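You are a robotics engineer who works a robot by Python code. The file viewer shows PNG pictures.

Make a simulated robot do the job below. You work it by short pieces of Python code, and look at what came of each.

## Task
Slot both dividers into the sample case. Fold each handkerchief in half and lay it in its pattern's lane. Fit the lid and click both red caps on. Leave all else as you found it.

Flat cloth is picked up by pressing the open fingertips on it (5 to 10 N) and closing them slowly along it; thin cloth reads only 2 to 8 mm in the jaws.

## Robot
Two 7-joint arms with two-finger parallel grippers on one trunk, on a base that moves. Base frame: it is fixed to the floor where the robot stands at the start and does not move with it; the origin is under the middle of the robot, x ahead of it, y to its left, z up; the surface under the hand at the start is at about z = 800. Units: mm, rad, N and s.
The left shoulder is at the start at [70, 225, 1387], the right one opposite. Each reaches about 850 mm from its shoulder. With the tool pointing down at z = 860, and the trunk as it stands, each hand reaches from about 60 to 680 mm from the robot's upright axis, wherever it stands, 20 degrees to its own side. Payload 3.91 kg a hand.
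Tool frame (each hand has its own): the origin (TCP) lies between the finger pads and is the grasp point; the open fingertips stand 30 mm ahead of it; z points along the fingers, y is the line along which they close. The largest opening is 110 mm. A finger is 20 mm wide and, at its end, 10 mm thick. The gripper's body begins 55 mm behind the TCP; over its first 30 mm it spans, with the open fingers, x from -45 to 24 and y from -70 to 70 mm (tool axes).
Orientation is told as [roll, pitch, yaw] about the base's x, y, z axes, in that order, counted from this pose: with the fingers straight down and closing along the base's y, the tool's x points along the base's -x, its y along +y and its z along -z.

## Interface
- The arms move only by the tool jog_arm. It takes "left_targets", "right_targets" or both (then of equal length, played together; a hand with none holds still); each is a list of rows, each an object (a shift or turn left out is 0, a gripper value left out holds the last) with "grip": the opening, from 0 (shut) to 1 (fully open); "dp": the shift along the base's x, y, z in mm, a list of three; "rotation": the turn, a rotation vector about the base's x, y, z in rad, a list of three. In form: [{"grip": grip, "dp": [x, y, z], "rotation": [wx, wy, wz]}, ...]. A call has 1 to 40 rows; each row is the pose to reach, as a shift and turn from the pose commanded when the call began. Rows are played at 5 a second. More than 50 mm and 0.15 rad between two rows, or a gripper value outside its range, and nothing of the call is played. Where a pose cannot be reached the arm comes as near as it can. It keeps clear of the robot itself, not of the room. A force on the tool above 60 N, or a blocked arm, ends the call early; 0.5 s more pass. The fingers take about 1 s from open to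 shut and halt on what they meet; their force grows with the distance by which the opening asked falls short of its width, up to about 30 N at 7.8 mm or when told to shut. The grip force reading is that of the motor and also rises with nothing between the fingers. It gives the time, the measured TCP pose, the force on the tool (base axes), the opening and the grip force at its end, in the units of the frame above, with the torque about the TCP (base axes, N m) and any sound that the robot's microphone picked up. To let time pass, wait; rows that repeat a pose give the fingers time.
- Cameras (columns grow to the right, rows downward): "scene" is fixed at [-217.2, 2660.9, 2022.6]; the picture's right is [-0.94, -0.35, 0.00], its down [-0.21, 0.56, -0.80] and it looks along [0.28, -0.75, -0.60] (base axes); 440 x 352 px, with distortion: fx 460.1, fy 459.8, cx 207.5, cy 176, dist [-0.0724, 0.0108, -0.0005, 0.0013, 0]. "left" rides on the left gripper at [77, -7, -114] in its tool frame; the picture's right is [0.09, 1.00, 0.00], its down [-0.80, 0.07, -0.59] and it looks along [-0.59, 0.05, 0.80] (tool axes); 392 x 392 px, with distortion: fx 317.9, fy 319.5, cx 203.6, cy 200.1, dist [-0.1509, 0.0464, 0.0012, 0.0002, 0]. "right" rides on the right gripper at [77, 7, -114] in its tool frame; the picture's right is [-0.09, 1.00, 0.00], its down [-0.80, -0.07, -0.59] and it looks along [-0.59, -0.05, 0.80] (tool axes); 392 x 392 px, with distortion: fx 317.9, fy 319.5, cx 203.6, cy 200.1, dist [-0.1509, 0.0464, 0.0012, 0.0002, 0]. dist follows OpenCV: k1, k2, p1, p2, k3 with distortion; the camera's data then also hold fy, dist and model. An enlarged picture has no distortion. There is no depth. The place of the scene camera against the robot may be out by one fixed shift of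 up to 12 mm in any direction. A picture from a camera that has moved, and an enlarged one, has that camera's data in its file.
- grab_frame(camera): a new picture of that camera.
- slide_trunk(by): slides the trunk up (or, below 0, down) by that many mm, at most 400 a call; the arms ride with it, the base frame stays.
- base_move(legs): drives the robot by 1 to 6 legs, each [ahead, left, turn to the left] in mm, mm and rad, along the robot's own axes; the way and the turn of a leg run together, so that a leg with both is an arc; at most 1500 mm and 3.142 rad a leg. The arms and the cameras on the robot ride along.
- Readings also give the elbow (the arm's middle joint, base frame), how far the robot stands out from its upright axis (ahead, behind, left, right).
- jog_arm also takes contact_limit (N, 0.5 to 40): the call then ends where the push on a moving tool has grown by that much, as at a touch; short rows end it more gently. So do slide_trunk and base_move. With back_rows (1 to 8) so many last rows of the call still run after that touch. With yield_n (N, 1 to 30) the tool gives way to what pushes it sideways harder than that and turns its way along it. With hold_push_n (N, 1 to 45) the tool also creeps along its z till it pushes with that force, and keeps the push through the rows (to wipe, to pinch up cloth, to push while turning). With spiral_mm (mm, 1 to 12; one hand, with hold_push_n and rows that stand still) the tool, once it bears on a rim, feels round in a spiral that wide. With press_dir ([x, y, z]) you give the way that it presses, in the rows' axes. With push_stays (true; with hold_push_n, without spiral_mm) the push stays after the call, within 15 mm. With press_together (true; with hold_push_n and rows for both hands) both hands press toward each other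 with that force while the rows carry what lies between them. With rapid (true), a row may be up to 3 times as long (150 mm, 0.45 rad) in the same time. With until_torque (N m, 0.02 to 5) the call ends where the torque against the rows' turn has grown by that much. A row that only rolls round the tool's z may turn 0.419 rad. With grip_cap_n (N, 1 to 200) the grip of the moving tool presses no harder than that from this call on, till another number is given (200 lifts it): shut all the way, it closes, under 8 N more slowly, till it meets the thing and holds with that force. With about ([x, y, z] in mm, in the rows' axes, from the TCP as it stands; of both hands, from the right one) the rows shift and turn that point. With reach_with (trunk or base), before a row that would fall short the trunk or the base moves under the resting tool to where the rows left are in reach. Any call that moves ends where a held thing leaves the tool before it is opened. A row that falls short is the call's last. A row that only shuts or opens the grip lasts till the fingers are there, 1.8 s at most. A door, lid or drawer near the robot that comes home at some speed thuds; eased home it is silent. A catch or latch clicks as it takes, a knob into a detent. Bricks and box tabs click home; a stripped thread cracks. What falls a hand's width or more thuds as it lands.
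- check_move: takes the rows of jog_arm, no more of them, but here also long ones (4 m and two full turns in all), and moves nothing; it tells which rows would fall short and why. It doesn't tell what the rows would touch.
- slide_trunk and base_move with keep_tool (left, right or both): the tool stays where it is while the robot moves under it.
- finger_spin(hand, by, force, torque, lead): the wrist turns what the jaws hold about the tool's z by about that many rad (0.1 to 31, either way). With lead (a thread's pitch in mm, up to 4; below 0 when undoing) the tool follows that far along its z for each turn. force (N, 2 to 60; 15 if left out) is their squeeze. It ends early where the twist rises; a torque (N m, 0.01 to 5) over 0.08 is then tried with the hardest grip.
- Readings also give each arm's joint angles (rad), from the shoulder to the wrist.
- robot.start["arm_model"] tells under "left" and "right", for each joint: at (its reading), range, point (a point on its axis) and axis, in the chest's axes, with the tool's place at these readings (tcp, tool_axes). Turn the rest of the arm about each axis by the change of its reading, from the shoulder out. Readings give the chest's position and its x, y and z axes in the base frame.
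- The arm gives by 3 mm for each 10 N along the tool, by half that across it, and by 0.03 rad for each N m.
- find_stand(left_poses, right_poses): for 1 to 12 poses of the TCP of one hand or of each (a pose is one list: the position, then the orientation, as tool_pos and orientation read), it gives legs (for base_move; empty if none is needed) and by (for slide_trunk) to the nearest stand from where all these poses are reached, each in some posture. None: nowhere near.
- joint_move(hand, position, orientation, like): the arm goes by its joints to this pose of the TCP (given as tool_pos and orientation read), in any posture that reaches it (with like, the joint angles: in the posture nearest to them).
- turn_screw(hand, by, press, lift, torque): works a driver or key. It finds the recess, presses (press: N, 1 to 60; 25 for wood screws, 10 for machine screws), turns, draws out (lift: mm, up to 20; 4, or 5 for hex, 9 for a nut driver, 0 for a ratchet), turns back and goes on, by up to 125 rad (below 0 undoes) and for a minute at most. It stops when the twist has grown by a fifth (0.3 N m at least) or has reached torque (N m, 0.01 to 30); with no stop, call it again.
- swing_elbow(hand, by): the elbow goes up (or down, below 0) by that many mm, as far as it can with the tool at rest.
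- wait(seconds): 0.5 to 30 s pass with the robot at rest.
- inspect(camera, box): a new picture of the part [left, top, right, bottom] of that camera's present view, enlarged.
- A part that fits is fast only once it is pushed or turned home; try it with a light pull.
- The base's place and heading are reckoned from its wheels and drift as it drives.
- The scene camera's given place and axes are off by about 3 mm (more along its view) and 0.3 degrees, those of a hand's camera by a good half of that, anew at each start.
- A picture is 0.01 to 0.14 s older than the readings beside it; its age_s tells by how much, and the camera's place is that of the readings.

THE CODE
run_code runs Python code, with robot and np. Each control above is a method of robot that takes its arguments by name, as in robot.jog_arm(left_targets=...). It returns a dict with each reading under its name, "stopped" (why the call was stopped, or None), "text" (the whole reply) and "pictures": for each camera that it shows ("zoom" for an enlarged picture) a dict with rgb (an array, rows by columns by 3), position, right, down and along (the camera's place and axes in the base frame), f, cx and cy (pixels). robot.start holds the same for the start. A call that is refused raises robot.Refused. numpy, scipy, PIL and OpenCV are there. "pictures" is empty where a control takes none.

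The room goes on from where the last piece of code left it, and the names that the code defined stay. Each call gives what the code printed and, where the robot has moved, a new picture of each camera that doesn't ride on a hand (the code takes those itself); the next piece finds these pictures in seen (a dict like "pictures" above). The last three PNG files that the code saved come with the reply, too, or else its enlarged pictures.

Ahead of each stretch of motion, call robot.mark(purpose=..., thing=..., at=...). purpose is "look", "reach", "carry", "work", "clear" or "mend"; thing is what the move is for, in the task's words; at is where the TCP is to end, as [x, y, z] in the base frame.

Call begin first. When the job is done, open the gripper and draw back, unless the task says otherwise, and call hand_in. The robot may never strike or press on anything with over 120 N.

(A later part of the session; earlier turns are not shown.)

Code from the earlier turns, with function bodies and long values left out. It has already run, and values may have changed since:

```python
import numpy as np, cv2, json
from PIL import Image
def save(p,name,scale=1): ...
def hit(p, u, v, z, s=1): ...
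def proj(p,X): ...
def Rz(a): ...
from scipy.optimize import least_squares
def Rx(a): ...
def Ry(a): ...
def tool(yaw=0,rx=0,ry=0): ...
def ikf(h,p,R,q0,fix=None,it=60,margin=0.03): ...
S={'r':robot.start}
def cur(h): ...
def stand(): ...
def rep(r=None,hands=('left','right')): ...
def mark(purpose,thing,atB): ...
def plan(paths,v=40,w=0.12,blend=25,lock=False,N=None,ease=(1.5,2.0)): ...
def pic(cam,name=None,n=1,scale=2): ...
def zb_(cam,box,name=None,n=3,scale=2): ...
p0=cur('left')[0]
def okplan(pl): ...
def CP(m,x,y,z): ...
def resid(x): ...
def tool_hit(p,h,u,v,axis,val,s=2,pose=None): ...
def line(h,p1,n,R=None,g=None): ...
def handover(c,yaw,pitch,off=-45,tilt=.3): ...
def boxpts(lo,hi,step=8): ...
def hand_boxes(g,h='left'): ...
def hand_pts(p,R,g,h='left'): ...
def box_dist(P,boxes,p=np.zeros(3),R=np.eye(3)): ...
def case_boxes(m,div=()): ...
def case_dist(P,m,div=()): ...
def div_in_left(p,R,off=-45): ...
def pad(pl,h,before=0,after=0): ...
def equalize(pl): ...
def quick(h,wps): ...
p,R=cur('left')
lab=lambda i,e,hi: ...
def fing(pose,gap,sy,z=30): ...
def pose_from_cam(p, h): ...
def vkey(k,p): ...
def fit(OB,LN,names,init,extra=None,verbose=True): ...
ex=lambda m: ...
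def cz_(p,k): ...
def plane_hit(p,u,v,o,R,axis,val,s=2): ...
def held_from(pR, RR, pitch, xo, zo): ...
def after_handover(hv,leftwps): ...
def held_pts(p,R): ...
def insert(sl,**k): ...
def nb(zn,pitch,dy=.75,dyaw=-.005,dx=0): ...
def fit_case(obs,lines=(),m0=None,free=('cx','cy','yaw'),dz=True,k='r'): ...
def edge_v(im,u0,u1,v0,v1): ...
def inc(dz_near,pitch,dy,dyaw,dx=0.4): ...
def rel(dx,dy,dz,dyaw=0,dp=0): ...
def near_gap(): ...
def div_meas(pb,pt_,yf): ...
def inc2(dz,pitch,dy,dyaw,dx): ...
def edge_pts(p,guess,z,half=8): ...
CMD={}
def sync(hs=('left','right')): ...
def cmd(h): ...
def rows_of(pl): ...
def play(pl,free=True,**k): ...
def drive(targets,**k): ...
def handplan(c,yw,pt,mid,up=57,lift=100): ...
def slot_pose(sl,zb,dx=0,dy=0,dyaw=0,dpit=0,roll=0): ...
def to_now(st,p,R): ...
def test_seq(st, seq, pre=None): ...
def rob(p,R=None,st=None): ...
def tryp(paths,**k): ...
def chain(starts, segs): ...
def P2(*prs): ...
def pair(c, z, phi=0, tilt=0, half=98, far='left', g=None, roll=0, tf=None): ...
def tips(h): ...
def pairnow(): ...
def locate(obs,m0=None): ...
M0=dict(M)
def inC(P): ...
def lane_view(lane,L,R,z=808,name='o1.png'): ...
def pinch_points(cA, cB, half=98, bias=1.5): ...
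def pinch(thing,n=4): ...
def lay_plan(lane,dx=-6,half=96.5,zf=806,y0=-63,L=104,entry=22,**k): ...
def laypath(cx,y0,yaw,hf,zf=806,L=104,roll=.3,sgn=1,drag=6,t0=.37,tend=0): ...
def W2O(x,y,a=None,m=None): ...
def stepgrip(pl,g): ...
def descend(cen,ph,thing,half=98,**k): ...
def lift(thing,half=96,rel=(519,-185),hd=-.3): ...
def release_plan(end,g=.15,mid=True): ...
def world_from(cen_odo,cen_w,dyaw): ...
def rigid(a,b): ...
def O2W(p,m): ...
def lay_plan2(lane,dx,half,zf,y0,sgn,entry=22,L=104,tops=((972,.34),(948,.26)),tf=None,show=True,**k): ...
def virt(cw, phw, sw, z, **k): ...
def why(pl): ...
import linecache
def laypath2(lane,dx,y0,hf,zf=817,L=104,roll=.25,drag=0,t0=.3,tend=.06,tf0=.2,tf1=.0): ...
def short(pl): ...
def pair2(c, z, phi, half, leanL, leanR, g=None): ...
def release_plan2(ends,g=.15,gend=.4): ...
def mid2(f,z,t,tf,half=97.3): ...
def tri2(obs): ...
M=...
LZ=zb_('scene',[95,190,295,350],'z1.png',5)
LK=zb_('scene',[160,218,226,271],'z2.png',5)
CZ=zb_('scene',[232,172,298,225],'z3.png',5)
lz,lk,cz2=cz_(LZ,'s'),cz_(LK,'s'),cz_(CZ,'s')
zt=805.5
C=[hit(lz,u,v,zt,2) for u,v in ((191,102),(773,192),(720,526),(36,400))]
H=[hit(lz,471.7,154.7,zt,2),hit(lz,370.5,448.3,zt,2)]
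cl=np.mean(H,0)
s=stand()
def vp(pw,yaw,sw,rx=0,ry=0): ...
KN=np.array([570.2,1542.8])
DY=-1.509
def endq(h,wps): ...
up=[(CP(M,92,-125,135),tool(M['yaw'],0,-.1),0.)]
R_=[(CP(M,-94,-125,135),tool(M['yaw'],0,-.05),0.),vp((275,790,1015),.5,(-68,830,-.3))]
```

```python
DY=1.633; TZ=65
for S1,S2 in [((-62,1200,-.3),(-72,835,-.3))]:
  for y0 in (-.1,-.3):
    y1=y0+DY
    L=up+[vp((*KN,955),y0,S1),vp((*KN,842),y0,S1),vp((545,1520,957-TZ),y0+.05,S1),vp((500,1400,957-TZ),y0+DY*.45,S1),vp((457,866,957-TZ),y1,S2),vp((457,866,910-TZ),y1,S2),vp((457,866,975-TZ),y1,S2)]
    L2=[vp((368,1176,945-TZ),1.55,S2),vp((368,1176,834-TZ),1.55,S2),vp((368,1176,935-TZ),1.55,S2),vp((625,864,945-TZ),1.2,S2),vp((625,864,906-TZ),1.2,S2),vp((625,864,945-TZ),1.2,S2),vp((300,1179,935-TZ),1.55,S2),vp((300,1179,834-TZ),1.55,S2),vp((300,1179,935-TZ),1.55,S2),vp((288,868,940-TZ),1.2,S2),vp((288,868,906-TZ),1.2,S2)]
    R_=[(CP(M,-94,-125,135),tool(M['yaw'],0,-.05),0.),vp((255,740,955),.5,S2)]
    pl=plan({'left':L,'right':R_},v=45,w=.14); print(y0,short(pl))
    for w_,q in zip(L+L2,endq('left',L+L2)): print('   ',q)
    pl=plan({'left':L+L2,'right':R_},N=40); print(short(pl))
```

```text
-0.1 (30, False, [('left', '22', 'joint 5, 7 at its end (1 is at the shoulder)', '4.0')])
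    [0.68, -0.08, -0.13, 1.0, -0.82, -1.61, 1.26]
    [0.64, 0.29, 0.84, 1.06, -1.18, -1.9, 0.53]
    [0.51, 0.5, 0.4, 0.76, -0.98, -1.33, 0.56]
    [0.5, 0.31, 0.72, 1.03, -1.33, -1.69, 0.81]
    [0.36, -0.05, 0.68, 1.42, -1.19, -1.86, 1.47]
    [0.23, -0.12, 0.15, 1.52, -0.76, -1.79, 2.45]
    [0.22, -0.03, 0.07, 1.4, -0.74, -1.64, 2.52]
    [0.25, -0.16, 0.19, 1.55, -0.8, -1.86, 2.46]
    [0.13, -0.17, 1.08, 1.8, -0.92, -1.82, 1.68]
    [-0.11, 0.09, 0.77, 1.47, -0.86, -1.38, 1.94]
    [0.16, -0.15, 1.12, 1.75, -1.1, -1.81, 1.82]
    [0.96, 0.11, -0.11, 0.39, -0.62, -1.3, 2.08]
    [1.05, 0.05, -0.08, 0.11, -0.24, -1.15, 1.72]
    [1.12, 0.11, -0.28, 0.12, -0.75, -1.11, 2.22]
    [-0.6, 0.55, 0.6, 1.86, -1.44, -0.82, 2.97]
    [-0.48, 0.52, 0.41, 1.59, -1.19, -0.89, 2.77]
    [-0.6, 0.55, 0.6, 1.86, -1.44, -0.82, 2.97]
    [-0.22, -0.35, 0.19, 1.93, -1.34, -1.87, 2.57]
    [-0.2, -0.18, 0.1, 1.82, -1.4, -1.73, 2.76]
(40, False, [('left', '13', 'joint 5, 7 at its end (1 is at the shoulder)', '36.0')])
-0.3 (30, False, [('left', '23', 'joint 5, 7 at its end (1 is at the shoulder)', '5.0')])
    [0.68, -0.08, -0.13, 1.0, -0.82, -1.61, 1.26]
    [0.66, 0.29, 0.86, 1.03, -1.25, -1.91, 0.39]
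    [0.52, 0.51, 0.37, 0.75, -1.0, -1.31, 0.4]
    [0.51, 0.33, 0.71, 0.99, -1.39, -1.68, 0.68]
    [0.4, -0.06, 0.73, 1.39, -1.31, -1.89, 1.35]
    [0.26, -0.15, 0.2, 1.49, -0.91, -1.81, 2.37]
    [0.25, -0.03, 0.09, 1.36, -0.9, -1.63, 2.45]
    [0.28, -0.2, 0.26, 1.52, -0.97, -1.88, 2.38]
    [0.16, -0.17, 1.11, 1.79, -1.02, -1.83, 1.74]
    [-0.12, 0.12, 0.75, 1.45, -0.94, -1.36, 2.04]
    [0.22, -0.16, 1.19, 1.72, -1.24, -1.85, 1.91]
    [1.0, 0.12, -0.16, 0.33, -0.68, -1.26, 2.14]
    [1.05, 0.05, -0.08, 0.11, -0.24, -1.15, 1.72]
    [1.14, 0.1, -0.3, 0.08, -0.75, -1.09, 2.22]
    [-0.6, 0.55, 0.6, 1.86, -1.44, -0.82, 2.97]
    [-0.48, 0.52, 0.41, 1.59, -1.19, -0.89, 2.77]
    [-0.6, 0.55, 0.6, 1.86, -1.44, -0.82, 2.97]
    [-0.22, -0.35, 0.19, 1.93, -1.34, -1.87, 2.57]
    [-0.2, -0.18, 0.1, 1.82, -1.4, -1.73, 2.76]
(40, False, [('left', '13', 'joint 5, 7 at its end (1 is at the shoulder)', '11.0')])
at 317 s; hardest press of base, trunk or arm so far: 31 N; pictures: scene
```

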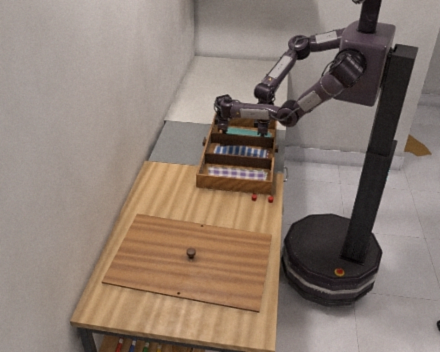

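```python
DY=-1.509; TZ=60
for S1,S2 in [((-62,1200,-.3),(-70,825,-.3))]:
  for y0 in (1.3,1.6,1.9,-.1,-.7):
    y1=y0+DY
    L=up+[vp((*KN,955),y0,S1),vp((*KN,842),y0,S1),vp((545,1520,957-TZ),y0-.05,S1),vp((510,1400,957-TZ),y0+DY*.45,S1),vp((457,866,957-TZ),y1,S2),vp((457,866,910-TZ),y1,S2),vp((457,866,975-TZ),y1,S2)]
    pl=plan({'left':L,'right':R_},v=45,w=.14); print(y0,short(pl)); print('   ',endq('left',L)[2:7:2])
    for yc,yf,yn in ((1.3,.5,.3),(-.4,-1.,-1.5)):
      L2=[vp((368,1176,945-TZ),yc,S2),vp((368,1176,834-TZ),yc,S2),vp((368,1176,935-TZ),yc,S2),vp((625,864,945-TZ),yf,S2),vp((625,864,906-TZ),yf,S2),vp((625,864,945-TZ),yf,S2),vp((300,1179,935-TZ),yc,S2),vp((300,1179,834-TZ),yc,S2),vp((300,1179,935-TZ),yc,S2),vp((288,868,940-TZ),yn,S2),vp((288,868,906-TZ),yn,S2)]
      if (y0>0)==(yc>0):
        pl=plan({'left':L+L2,'right':R_},N=40); print('  caps',short(pl)); qq=endq('left',L+L2); print('   ',[qq[i] for i in (9,12,15,18)])
```

```text
1.3 (29, True, [])
    [[0.45, 0.36, 0.54, 0.92, -0.56, -1.47, 1.53], [0.34, -0.02, 0.61, 1.44, -0.98, -1.82, 1.31], [0.31, -0.04, 0.19, 1.3, -1.28, -1.67, 1.2]]
  caps (40, False, [('left', '20', 'joint 5, 7 at its end (1 is at the shoulder)', '27.0')])
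    [[-0.1, 0.05, 0.82, 1.49, -0.79, -1.42, 1.57], [1.01, 0.1, -0.15, 0.21, -0.48, -1.17, 1.25], [-0.3, 0.09, 0.82, 1.6, -1.19, -1.27, 1.99], [-0.22, -0.21, 0.15, 1.86, -1.39, -1.75, 1.79]]
1.6 (31, True, [])
    [[0.44, 0.34, 0.54, 0.95, -0.45, -1.49, 1.72], [0.31, -0.01, 0.56, 1.47, -0.82, -1.81, 1.49], [0.27, -0.04, 0.17, 1.35, -1.11, -1.67, 1.35]]
  caps (40, False, [('left', '16', "the arm would meet the robot's body", '11.0')])
    [[-0.1, 0.07, 0.81, 1.48, -0.86, -1.41, 1.64], [1.02, 0.1, -0.17, 0.18, -0.49, -1.15, 1.26], [-0.3, 0.09, 0.82, 1.6, -1.19, -1.27, 1.99], [-0.22, -0.21, 0.15, 1.86, -1.39, -1.75, 1.79]]
1.9 (33, True, [])
    [[0.43, 0.32, 0.55, 0.97, -0.34, -1.5, 1.91], [0.28, -0.0, 0.51, 1.5, -0.66, -1.79, 1.68], [0.23, -0.04, 0.14, 1.4, -0.94, -1.66, 1.5]]
  caps (40, False, [('left', '32', "the arm would meet the robot's body", '21.0')])
    [[-0.1, 0.05, 0.82, 1.49, -0.77, -1.42, 1.55], [1.0, 0.1, -0.15, 0.22, -0.48, -1.17, 1.24], [-0.29, 0.09, 0.82, 1.6, -1.19, -1.28, 1.98], [-0.22, -0.21, 0.15, 1.86, -1.39, -1.75, 1.79]]
-0.1 (29, True, [])
    [[0.51, 0.5, 0.4, 0.76, -0.98, -1.33, 0.56], [0.48, -0.06, 0.79, 1.31, -1.44, -1.94, 0.23], [0.34, -0.03, 0.19, 1.25, -1.43, -1.67, -0.05]]
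  caps (40, True, [])
    [[-0.1, 0.07, 0.81, 1.48, -0.84, -1.41, -0.07], [1.01, 0.1, -0.15, 0.21, -0.48, -1.17, -0.25], [-0.3, 0.09, 0.82, 1.6, -1.19, -1.27, 0.29], [-0.22, -0.21, 0.15, 1.86, -1.39, -1.75, -0.01]]
-0.7 (29, True, [])
    [[0.52, 0.52, 0.35, 0.73, -1.03, -1.3, 0.03], [0.48, -0.06, 0.79, 1.31, -1.44, -1.94, -0.37], [0.34, -0.03, 0.19, 1.25, -1.43, -1.67, -0.65]]
  caps (40, True, [])
    [[-0.1, 0.04, 0.82, 1.5, -0.73, -1.42, -0.19], [0.98, 0.1, -0.13, 0.26, -0.45, -1.2, -0.28], [-0.29, 0.09, 0.82, 1.6, -1.19, -1.28, 0.28], [-0.22, -0.21, 0.15, 1.86, -1.39, -1.75, -0.01]]
at 317 s; hardest press of base, trunk or arm so far: 31 N; pictures: scene
```

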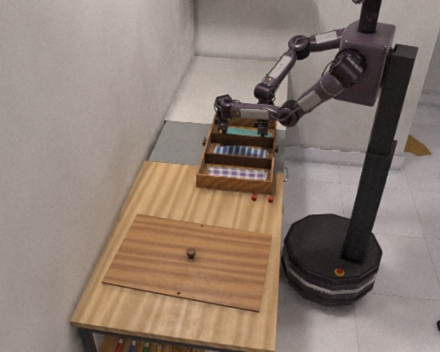

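```python
S1,S2=(-62,1200,-.3),(-70,825,-.3); Y0=-.1
def vcam(p,R,h,P):
    sg=1 if h=='right' else -1
    o=p+R@[77,7*sg,-114]; A=np.array([[-.09*sg,1,0],[-.8,-.07*sg,-.59],[-.59,-.05*sg,.8]])@R.T; q=A@(np.array(P,float)-o); return np.array([203.6+318*q[0]/q[2],200+319*q[1]/q[2]]).round()
for pw,yw in [((255,740),.5),((300,800),.3),((310,800),.5),((320,820),.4),((300,780),.7)]:
    print(pw,yw,vcam(np.array([*pw,1012.]),tool(yw),'right',(288,868,905)),vcam(np.array([*pw,1012.]),tool(yw),'right',(277,760,905)))
eL=vp((565,1540,955),Y0,S1); eR=vp((305,805,952),.4,S2)
mid_={'left':(CP(M,92,-95,146),tool(M['yaw'],-.05,-.1)),'right':(CP(M,-100,-116,144),tool(M['yaw']+.05,-.05,-.1))}
pl=release_plan2([mid_,{'left':eL,'right':eR}],gend=.55)
print(np.array([inC(x[0]+30*x[1][:,2]) for x in pl['left']]).round().T)
```

```text
(255, 740) 0.5 [326. 197.] [216. 139.]
(300, 800) 0.3 [302. 106.] [150.  55.]
(310, 800) 0.5 [304. 112.] [165.  28.]
(320, 820) 0.4 [287.  79.] [128.   3.]
(300, 780) 0.7 [306. 154.] [198.  56.]
True 21
[ 3.  2.  4. 13. 39. 54. 53. 56. 62. 53. 53. 59. 56. 57. 65. 56. 53. 55. 57. 55. 55.]
[ 3.  3.  4. 11. 35. 45. 47. 49. 50. 50. 49. 48. 43. 40. 36. 34. 31. 30. 29. 29. 29.]
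[[  95.   94.   95.   95.   95.   95.   96.   96.   96.   97.   97.   98.   98.   98.   99.   99.  100.  100.  100.  101.  101.]
 [-129. -126. -121. -115. -102.  -79.  -52.  -24.    3.   31.   58.   86.  113.  140.  168.  195.  223.  250.  278.  298.  305.]
 [  24.   33.   57.   84.  106.  116.  117.  118.  118.  119.  119.  120.  121.  121.  122.  123.  123.  124.  124.  125.  125.]]
at 317 s; hardest press of base, trunk or arm so far: 31 N; pictures: scene
```

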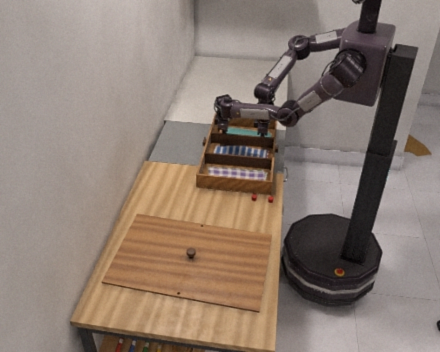

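```python
pl['right']=[(p,R,.15) for p,R,g in pl['right']]
if okplan(pl):
    mark('clear','teal plain handkerchief',pl['left'][-1][0]); r=play(pl); rep()
    PR=pic('right','pr.png',3); PS=zb_('scene',[195,105,295,185],'ps.png'); PS0=PS
    if not r['stopped']:
        t=W2O(*KN); mark('reach','lid',[t[0],t[1],842]); r=drive([W2O(*S1)]); rep()
        PL=pic('left','pl.png',3)
```

```text
track left [ 0.1 -0.7 -0.4] [-2. -2.  2.]
   track right [ 0.4 -0.2  0.3] [ 2.  5. -4.]
t 325.1 stopped: None stand [-46.493, 835.661, -0.382] chest z 1325.5
  left [606.2, 1122.7, 954.6] [-0.002, -0.002, -0.18] gap 60.3 gf 0.0 F [-1.1, 0.1, 1.3] T [-0.14, -0.07, 0.0] q [1.57, 1.1, -1.96, 1.16, -1.21, 0.15, 1.86]
  right [326.1, 785.0, 952.3] [0.003, 0.004, 0.314] gap 16.2 gf 0.1 F [-1.1, 0.3, -1.2] T [-0.08, -0.31, 0.13] q [1.53, -0.08, -1.88, 1.56, -1.26, -0.04, 2.52]
  > left joints allow a turn about the tool's z of: [5.061, -1.222]
  > right joints allow a turn about the tool's z of: [0.524, -2.967]
  > hardest press of base, trunk or arm so far: 31 N
  > stops so far: 4
t 328.5 stopped: None stand [-7.397, 1216.421, -0.382] chest z 1325.5
  left [641.0, 1500.1, 954.5] [-0.002, -0.002, -0.181] gap 60.3 gf 0.0 F [1.0, -0.1, 1.1] T [-0.14, 0.16, 0.0] q [1.57, 1.1, -1.96, 1.16, -1.21, 0.15, 1.86]
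  right [359.5, 1162.7, 951.7] [0.003, 0.004, 0.313] gap 16.2 gf 0.0 F [-0.9, 1.8, -1.1] T [-0.23, -0.22, 0.07] q [1.52, -0.08, -1.88, 1.56, -1.26, -0.04, 2.52]
  > hardest press of base, trunk or arm so far: 31 N
  > stops so far: 4
at 328 s; hardest press of base, trunk or arm so far: 31 N; pictures: scene, pr.png, ps.png, pl.png
```

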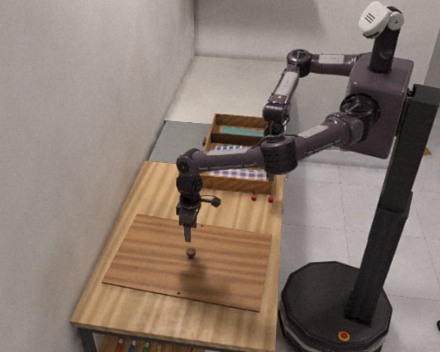

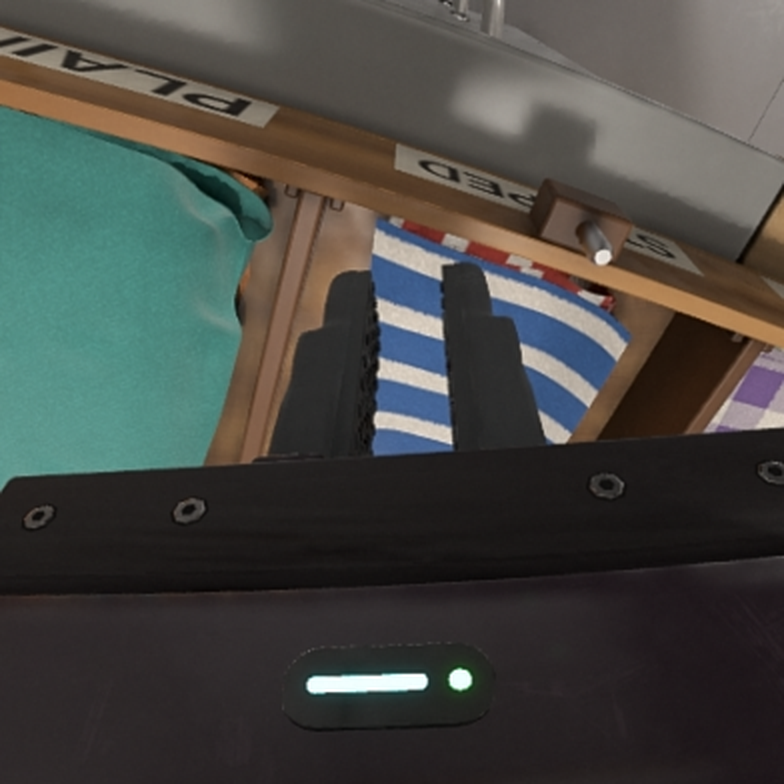

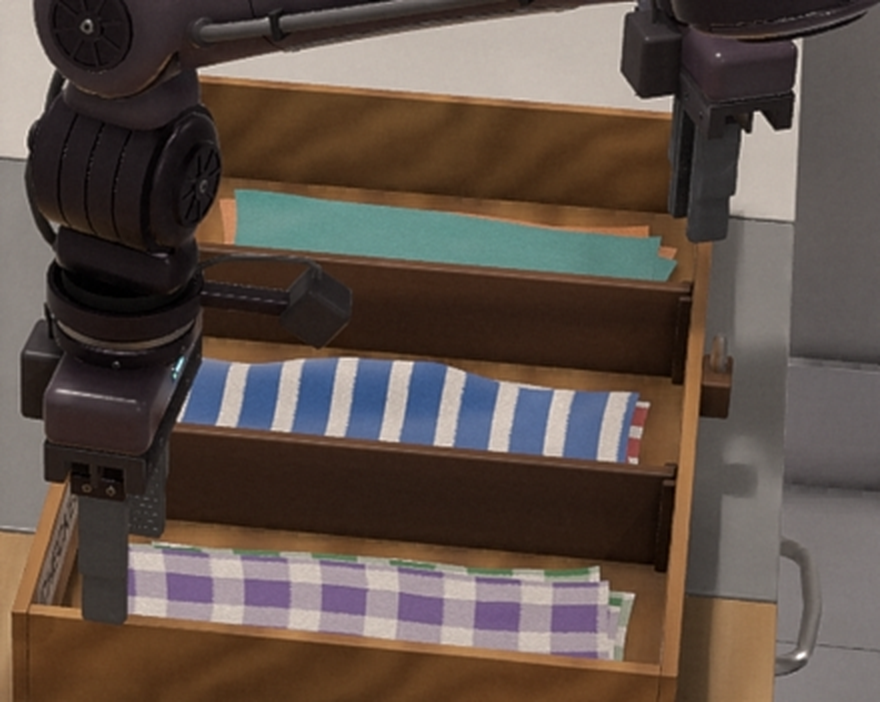

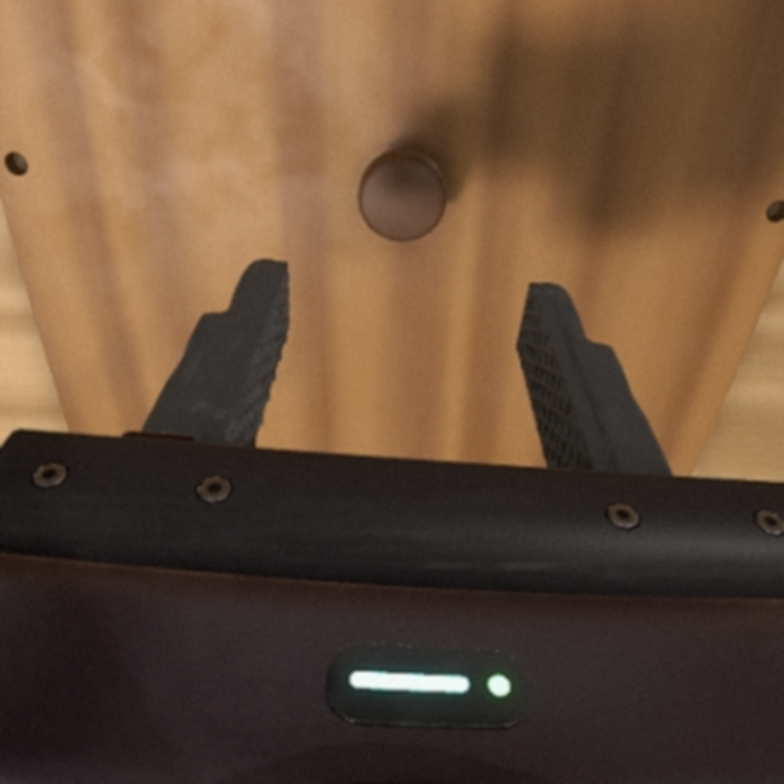

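```python
A=zb_('left',[0,50,66,116],None,4); B=zb_('left',[168,64,234,130],None,4); C_=zb_('left',[326,72,392,138],None,4)
Image.fromarray(np.hstack([A['rgb'],B['rgb'],C_['rgb']])).save('z1.png'); print(A['rgb'].shape)
def blob(p,test,seed=None):
    im=p['rgb'].astype(float); m=test(im); lb,n=ndi.label(m)
    if seed is None: k=1+np.argmax(ndi.sum(m,lb,range(1,n+1)))
    else: k=lb[seed[1],seed[0]]
    return ndi.binary_fill_holes(lb==k)
import scipy.ndimage as ndi
```

```text
(392, 392, 3)
at 328 s; hardest press of base, trunk or arm so far: 31 N; pictures: z1.png
```

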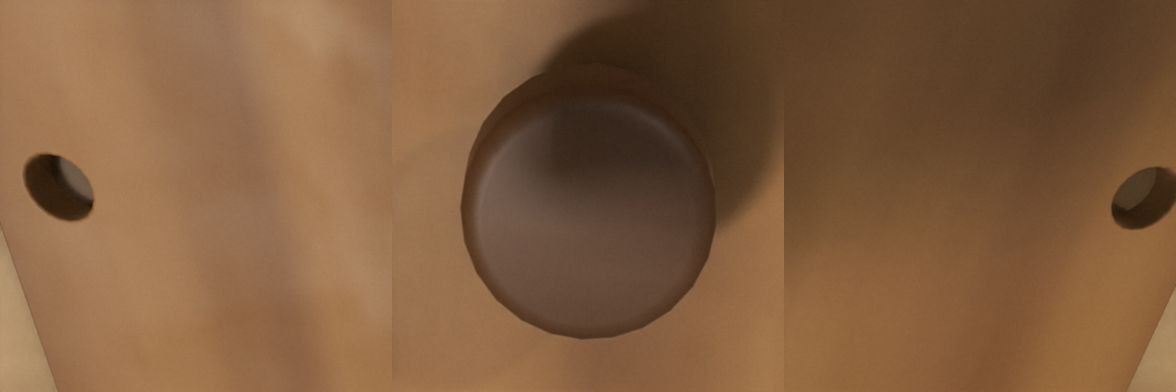

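```python
a,b,c=cz_(A,'l'),cz_(B,'l'),cz_(C_,'l')
h1=hit(a,59,187,806); h2=hit(c,1145-784,198,806); kn=hit(b,589-392,215,838)
print(h1.round(1),h2.round(1),np.linalg.norm(h1-h2),((h1+h2)/2).round(1),kn.round(1))
LA=np.arctan2(*(h2-h1)[[1,0]]); print('hole line',LA,'dyaw',LA-np.pi/2+.0738, M['yaw']-M0['yaw'])
LC=(h1+h2)/2; ML=world_from(LC[:2],KN,LA-np.pi/2+.0738); print('robot world',O2W(stand(),ML),O2W(stand(),M))
K=np.array([*(.5*kn[:2]+.5*LC[:2]),0]); YL=LA-np.pi/2
pl=plan({'left':[(K+[0,0,890],tool(YL)),(K+[0,0,842],tool(YL))]},v=22,blend=15,ease=(1.5,3)); print(len(pl['left']))
if okplan(pl):
    mark('reach','lid',pl['left'][-1][0]); play(pl); rep(hands=('left',))
    PL=pic('left','pl.png',3); PS=zb_('scene',[150,205,230,269],'ps.png')
```

```text
[ 615.5 1332.6  806. ] [ 667.6 1664.5  806. ] 335.9668460504975 [ 641.6 1498.5  806. ] [ 640.6 1498.7  838. ]
hole line 1.4149705447345355 dyaw -0.08202578206036101 -0.07802095400943795
robot world [ -53.45 1208.47] [ -57.9 1214.3]
8
   track left [-0.2  1.   0.5] [-2. -3. -3.]
t 330.9 stopped: None stand [-7.397, 1216.421, -0.382] chest z 1325.5
  left [640.8, 1499.6, 842.5] [-0.002, -0.003, -0.159] gap 60.3 gf 0.0 F [-0.6, -0.3, 2.3] T [-0.14, -0.11, 0.14] q [1.28, 0.94, -1.94, 0.9, -0.96, 0.22, 1.87]
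  > left joints allow a turn about the tool's z of: [5.236, -1.396]
  > hardest press of base, trunk or arm so far: 31 N
  > stops so far: 4
at 331 s; hardest press of base, trunk or arm so far: 31 N; pictures: scene, pl.png, ps.png
```

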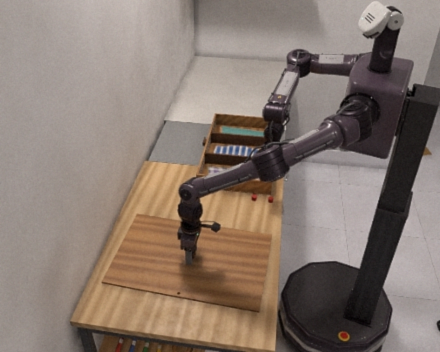

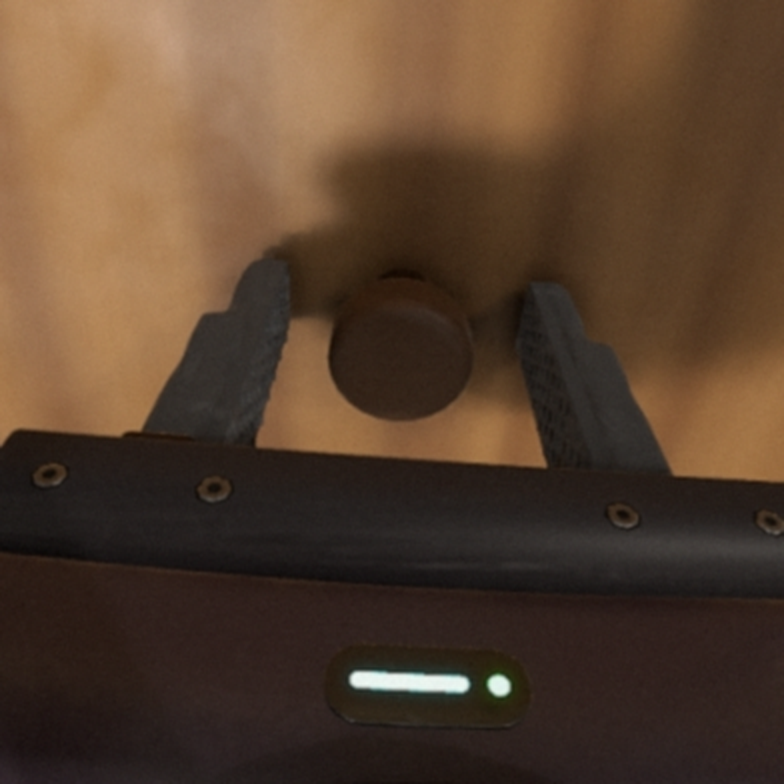

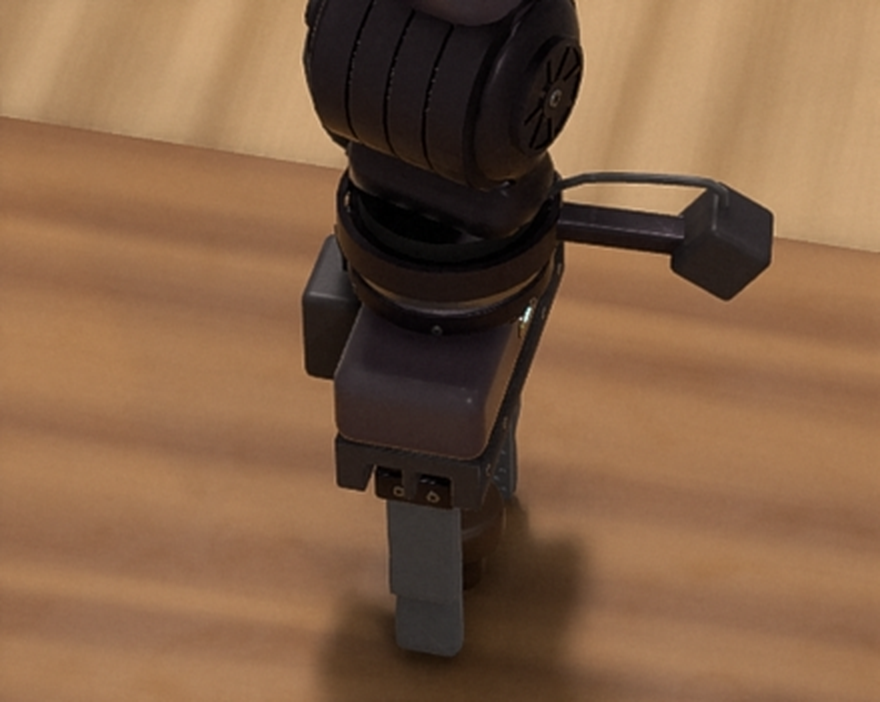

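```python
p,R=cur('left'); k2=hit(cz_(PL,'l'),401,362,838,2); print('knob in tool',(R.T@(k2-p)).round(1))
mark('work','lid',p); play({'left':[CMD['left']+(0.,)]},free=False); rep(hands=('left',))
s=stand(); M=dict(ML)
# pose of the hand at the end of the swing, relative to the robot as it will stand at the case
S1w=(*O2W(s,M),s[2]-(M['yaw']-M0['yaw'])); S2=(-70,825,S1w[2]); print(S1w)
YE=M['yaw']-np.pi/2      # closing axis along the case's x
pe=vp((456.6,865.7,955),0,S2)[0]; p0=CMD['left'][0]
def lidpath(z=955): return [(np.array([p0[0]-3,p0[1],885]),tool(YL)),(np.array([p0[0]-45,p0[1]-25,945]),tool(YL-.06)),(np.array([p0[0]-95,p0[1]-140,z]),tool(YL+(YE-YL)*.42)),(pe,tool(YE))]
pl=plan({'left':lidpath()},v=22,w=.075,blend=30,ease=(3,3)); print(short(pl))
def lidcorners(p,R): return np.array([p+R@[sx*270,sy*180,42] for sx in (-1,1) for sy in (-1,1)])
X=np.array([[O2W(c,M)[0] for c in lidcorners(*x[:2])] for x in pl['left']]); print(X.max(1).round()); print(X.min(1).round())
print([int(x[0][2]-42) for x in pl['left']]); print([int(min(O2W(c,M)[1] for c in lidcorners(*x[:2]))) for x in pl['left']])
```

```text
Traceback (most recent call last):
  File "code170", line 1, in <module>
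    p,R=cur('left'); k2=hit(cz_(PL,'l'),401,362,838,2); print('knob in tool',(R.T@(k2-p)).round(1))
                        ~~~^^^^^^^^^^^^^^^^^^^^^^^^^^^
  File "code3", line 14, in hit
    r=ray(p,u,v); o=np.array(p['position'],float); return o+r*(z-o[2])/r[2]
  File "code3", line 8, in ray
    x=cv2.undistortPointsIter(np.array([[[u,v]]],float),K(p),np.array(d,float),None,None,(3,50,1e-9))[0,0]
                                                        ~^^^
TypeError: 'numpy.ndarray' object is not callable
at 331 s; hardest press of base, trunk or arm so far: 31 N; pictures: none, as the robot has not moved
```

```python
KP=K
import ast
defs={}
for k in sorted([k for k in linecache.cache if k.startswith('code')],key=lambda s:int(s[4:])):
    src=''.join(linecache.getlines(k))
    try: tr=ast.parse(src)
    except Exception: continue
    for n in tr.body:
        if isinstance(n,ast.FunctionDef): defs[n.name]=ast.get_source_segment(src,n)
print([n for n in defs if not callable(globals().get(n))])
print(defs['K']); exec(defs['K'])
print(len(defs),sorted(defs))
```

```text
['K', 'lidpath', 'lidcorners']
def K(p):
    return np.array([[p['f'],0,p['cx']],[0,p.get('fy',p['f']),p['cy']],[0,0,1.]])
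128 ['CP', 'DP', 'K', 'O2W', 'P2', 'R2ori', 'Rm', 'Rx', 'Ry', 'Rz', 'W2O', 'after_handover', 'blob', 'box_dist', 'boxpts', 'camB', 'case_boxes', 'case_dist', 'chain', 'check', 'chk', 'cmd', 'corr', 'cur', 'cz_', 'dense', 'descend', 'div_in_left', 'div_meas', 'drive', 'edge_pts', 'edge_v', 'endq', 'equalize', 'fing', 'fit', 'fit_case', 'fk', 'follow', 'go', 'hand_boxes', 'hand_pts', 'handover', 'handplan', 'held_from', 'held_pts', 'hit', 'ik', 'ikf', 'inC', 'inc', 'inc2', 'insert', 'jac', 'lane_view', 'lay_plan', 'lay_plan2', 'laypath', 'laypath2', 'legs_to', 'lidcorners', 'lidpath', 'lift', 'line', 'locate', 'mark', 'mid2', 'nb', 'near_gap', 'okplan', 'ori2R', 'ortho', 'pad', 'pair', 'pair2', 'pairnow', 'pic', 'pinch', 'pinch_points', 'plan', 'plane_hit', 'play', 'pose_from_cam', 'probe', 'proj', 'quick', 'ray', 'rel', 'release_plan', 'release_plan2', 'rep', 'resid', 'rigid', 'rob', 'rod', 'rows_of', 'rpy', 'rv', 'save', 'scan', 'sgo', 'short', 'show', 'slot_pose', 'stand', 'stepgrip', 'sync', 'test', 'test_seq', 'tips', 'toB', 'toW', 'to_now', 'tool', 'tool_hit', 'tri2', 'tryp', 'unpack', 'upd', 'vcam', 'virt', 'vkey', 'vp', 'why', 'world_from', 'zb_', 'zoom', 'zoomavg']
at 331 s; hardest press of base, trunk or arm so far: 31 N; pictures: none, as the robot has not moved
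```

```python
p,R=cur('left'); k2=hit(cz_(PL,'l'),401,362,838,2); print('knob in tool',(R.T@(k2-p)).round(1))
mark('work','lid',p); play({'left':[CMD['left']+(0.,)]},free=False); rep(hands=('left',))
s=stand(); M=dict(ML)
S1w=(*O2W(s,M),s[2]-(M['yaw']-M0['yaw'])); S2=(-70,825,S1w[2]); print(S1w)
YE=M['yaw']-np.pi/2
pe=vp((456.6,865.7,955),0,S2)[0]; p0=CMD['left'][0]
def lidpath(z=955): return [(np.array([p0[0]-3,p0[1],885]),tool(YL)),(np.array([p0[0]-45,p0[1]-25,945]),tool(YL-.06)),(np.array([p0[0]-95,p0[1]-140,z]),tool(YL+(YE-YL)*.42)),(pe,tool(YE))]
pl=plan({'left':lidpath()},v=22,w=.075,blend=30,ease=(3,3)); print(short(pl))
def lidcorners(p,R): return np.array([p+R@[sx*270,sy*180,42] for sx in (-1,1) for sy in (-1,1)])
XX=np.array([[O2W(c,M)[0] for c in lidcorners(*x[:2])] for x in pl['left']]); print(XX.max(1).round()); print(XX.min(1).round())
print([int(x[0][2]-42) for x in pl['left']]); print([int(min(O2W(c,M)[1] for c in lidcorners(*x[:2]))) for x in pl['left']])
print('right tips',O2W(tips('right'),M),tips('right')[2])
```

```text
knob in tool [ 0.7 -0.9  4.5]
   track left [-0.1 -0.  -0.2] [ 4.  3. -2.]
t 332.1 stopped: None stand [-7.397, 1216.421, -0.382] chest z 1325.5
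  left [640.8, 1499.1, 842.0] [0.002, 0.002, -0.16] gap 33.2 gf 30.3 F [-0.3, 0.3, 1.7] T [-0.29, -0.04, 0.07] q [1.28, 0.93, -1.94, 0.9, -0.97, 0.22, 1.87]
  > left joints allow a turn about the tool's z of: [5.236, -1.396]
  > hardest press of base, trunk or arm so far: 31 N
  > stops so far: 4
(np.float64(-53.45221318816692), np.float64(1208.4743210233312), np.float64(-0.299574217939639))
(28, True, [])
[852. 851. 849. 843. 835. 827. 820. 824. 826. 827. 826. 824. 819. 814. 808. 802. 794. 785. 775. 763. 749. 734. 717. 699. 680. 664. 653. 656.]
[286. 285. 284. 275. 262. 248. 234. 219. 205. 194. 184. 177. 170. 167. 166. 168. 173. 180. 188. 198. 209. 222. 237. 252. 269. 284. 293. 290.]
[803, 814, 832, 852, 869, 886, 898, 903, 905, 907, 908, 909, 910, 911, 912, 912, 912, 913, 913, 913, 913, 913, 913, 913, 913, 913, 913, 913]
[1343, 1343, 1342, 1336, 1324, 1311, 1292, 1262, 1232, 1202, 1174, 1147, 1121, 1097, 1076, 1059, 1043, 1030, 1017, 1007, 998, 991, 986, 983, 981, 980, 981, 977]
right tips [ 316.59 1185.04] 921.7003749984988
at 332 s; hardest press of base, trunk or arm so far: 31 N; pictures: scene
```

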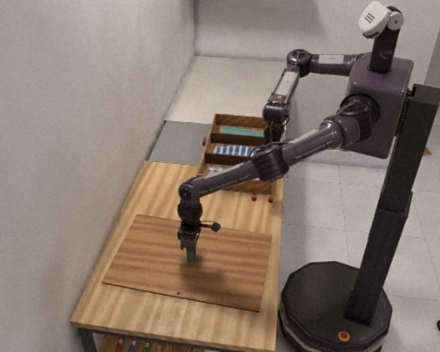

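```python
pr0,Rr0=CMD['right']
pl=plan({'left':[(np.array([p0[0]-2,p0[1],880]),tool(YL)),(np.array([p0[0]-20,p0[1]-8,925]),tool(YL))],'right':[(pr0+[0,0,55],Rr0)]},v=18,blend=20,ease=(3,2))
if okplan(pl):
    mark('carry','lid',pe); play(pl,free=False); rep()
    PS=zb_('scene',[85,165,295,333],'ps.png',4); PL=pic('left','pl.png',3)
```

```text
track left [ 0.4 -0.2  0.3] [ 3.  2. -3.]
   track right [ 0.3 -0.1 -0.4] [-0.  0. -0.]
t 334.0 stopped: None stand [-7.397, 1216.421, -0.382] chest z 1324.0
  left [621.4, 1491.0, 925.3] [0.003, 0.002, -0.159] gap 33.2 gf 30.0 F [0.3, 0.6, -6.6] T [-0.13, 0.01, 0.01] q [1.52, 1.13, -1.96, 1.24, -1.14, 0.11, 1.94]
  right [359.8, 1162.7, 1006.3] [0.003, 0.004, 0.313] gap 16.2 gf 0.0 F [-1.0, -0.4, -1.8] T [0.07, -0.22, 0.03] q [1.72, -0.08, -1.88, 1.67, -1.24, 0.12, 2.61]
  > left joints allow a turn about the tool's z of: [5.061, -1.047]
  > right joints allow a turn about the tool's z of: [0.349, -3.142]
  > hardest press of base, trunk or arm so far: 31 N
  > stops so far: 4
at 334 s; hardest press of base, trunk or arm so far: 31 N; pictures: scene, ps.png, pl.png
```

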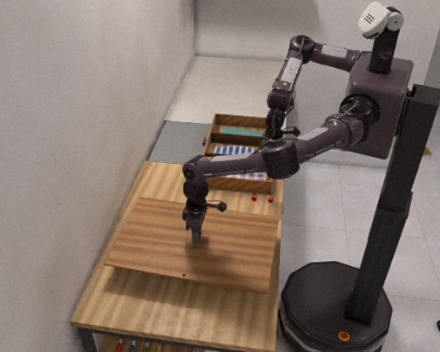

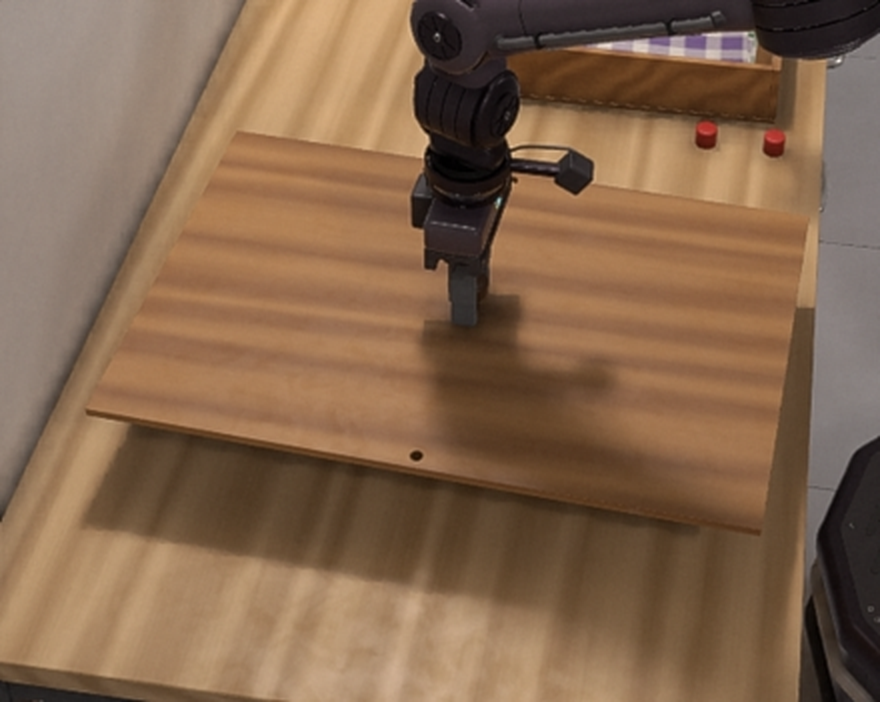

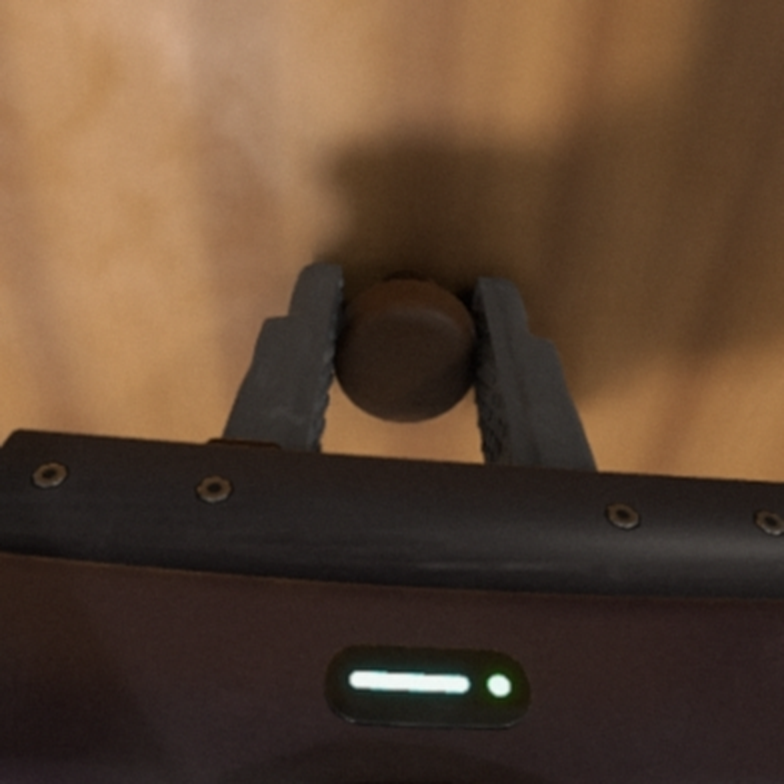

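```python
def lidfit(obs,x0,dims=(270.3,180.6)):
    # obs: (cam dict, u, v (2x), lid-frame point); pose: x,y,z of top centre, rx, ry, yaw
    def res(x):
        R=Rz(x[5])@Ry(x[4])@Rx(x[3])
        return np.concatenate([((proj(c,x[:3]+R@np.array(P,float))[0]+.5)*2-.5-[u,v]) for c,u,v,P in obs])
    r=least_squares(res,np.array(x0,float),x_scale=[1,1,1,.004,.004,.004]); print('lid',r.x[:3].round(1),r.x[3:].round(4),'res',r.fun.round(1)); return r.x
sc=cz_(PS,'s'); a_,b_=270.3,180.6
x=lidfit([(sc,238,130,(a_,-b_,0)),(sc,808,214,(-a_,-b_,0)),(sc,761,528,(-a_,b_,0)),(sc,86,410,(a_,b_,0)),(sc,416,455.5,(0,168.6,0))],[550,1535,889,0,0,-.074])
if abs(x[3])<.03 and abs(x[4])<.03:
    pl=plan({'left':lidpath()[1:]},v=22,w=.075,blend=30,ease=(2.5,3))
    if okplan(pl):
        r=play(pl,free=False); rep()
        PS=pic('scene','ps.png',3); PR=pic('right','pr.png',2)
```

```text
lid [ 551.5 1533.6  889.3] [-0.    0.   -0.07] res [-0.6  0.5  0.4 -0.3 -0.4  0.4  0.2 -0.4  0.4 -0.1]
   track left [0.  0.  0.1] [-5. -5.  4.]
t 339.3 stopped: None stand [-7.397, 1216.421, -0.382] chest z 1325.6
  left [520.8, 1213.9, 955.1] [0.005, -0.005, -1.661] gap 33.2 gf 29.6 F [1.5, 0.6, -5.0] T [-0.23, 0.26, -0.01] q [1.61, 0.69, -1.98, 1.64, -1.18, 0.0, 1.24]
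  right [359.8, 1162.9, 1006.5] [0.003, 0.004, 0.313] gap 16.2 gf 0.1 F [-3.4, 1.7, -3.0] T [-0.24, -0.52, 0.11] q [1.72, -0.08, -1.88, 1.66, -1.23, 0.12, 2.61]
  > left joints allow a turn about the tool's z of: [4.363, -1.92]
  > hardest press of base, trunk or arm so far: 31 N
  > stops so far: 4
at 339 s; hardest press of base, trunk or arm so far: 31 N; pictures: scene, ps.png, pr.png
```

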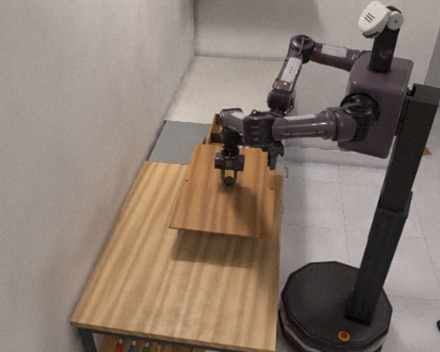

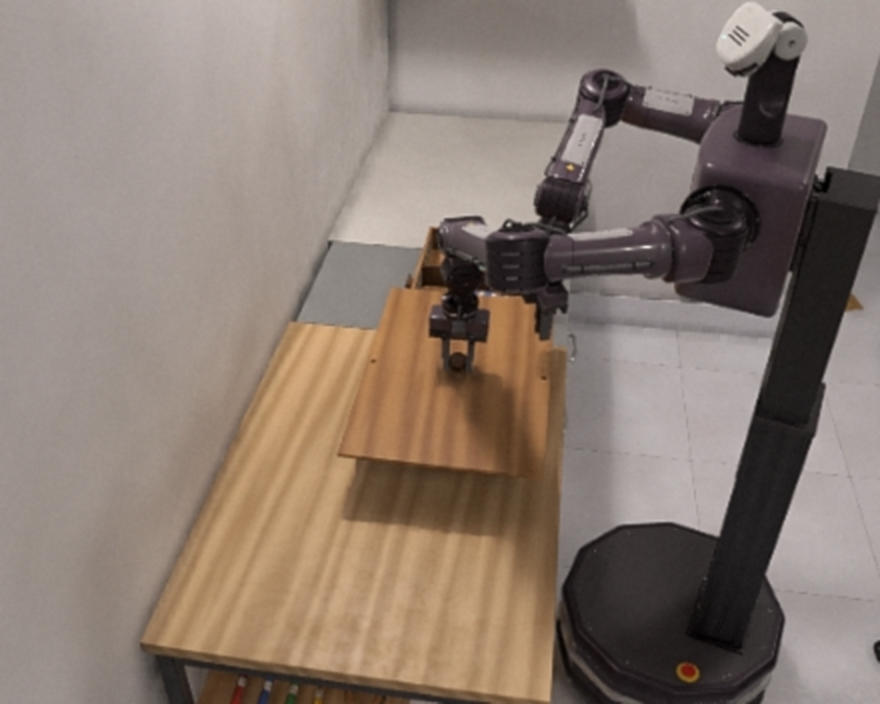

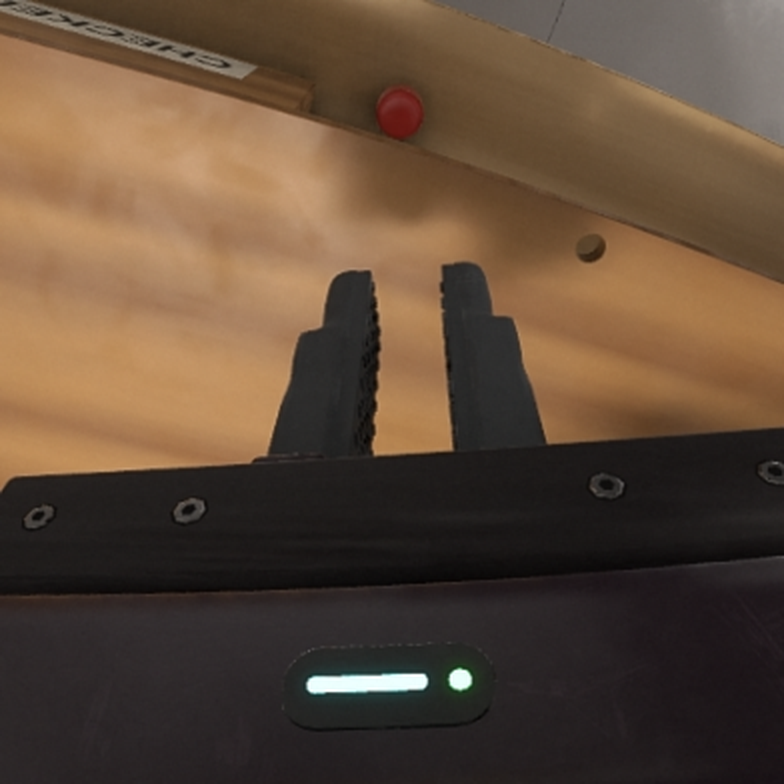

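```python
PF=zb_('scene',[180,120,246,173],'z1.png',5); PS=zb_('scene',[155,130,295,242],'ps.png',4); save(PS0,'z2.png',2)
```

```text
at 339 s; hardest press of base, trunk or arm so far: 31 N; pictures: z1.png, ps.png, z2.png
```

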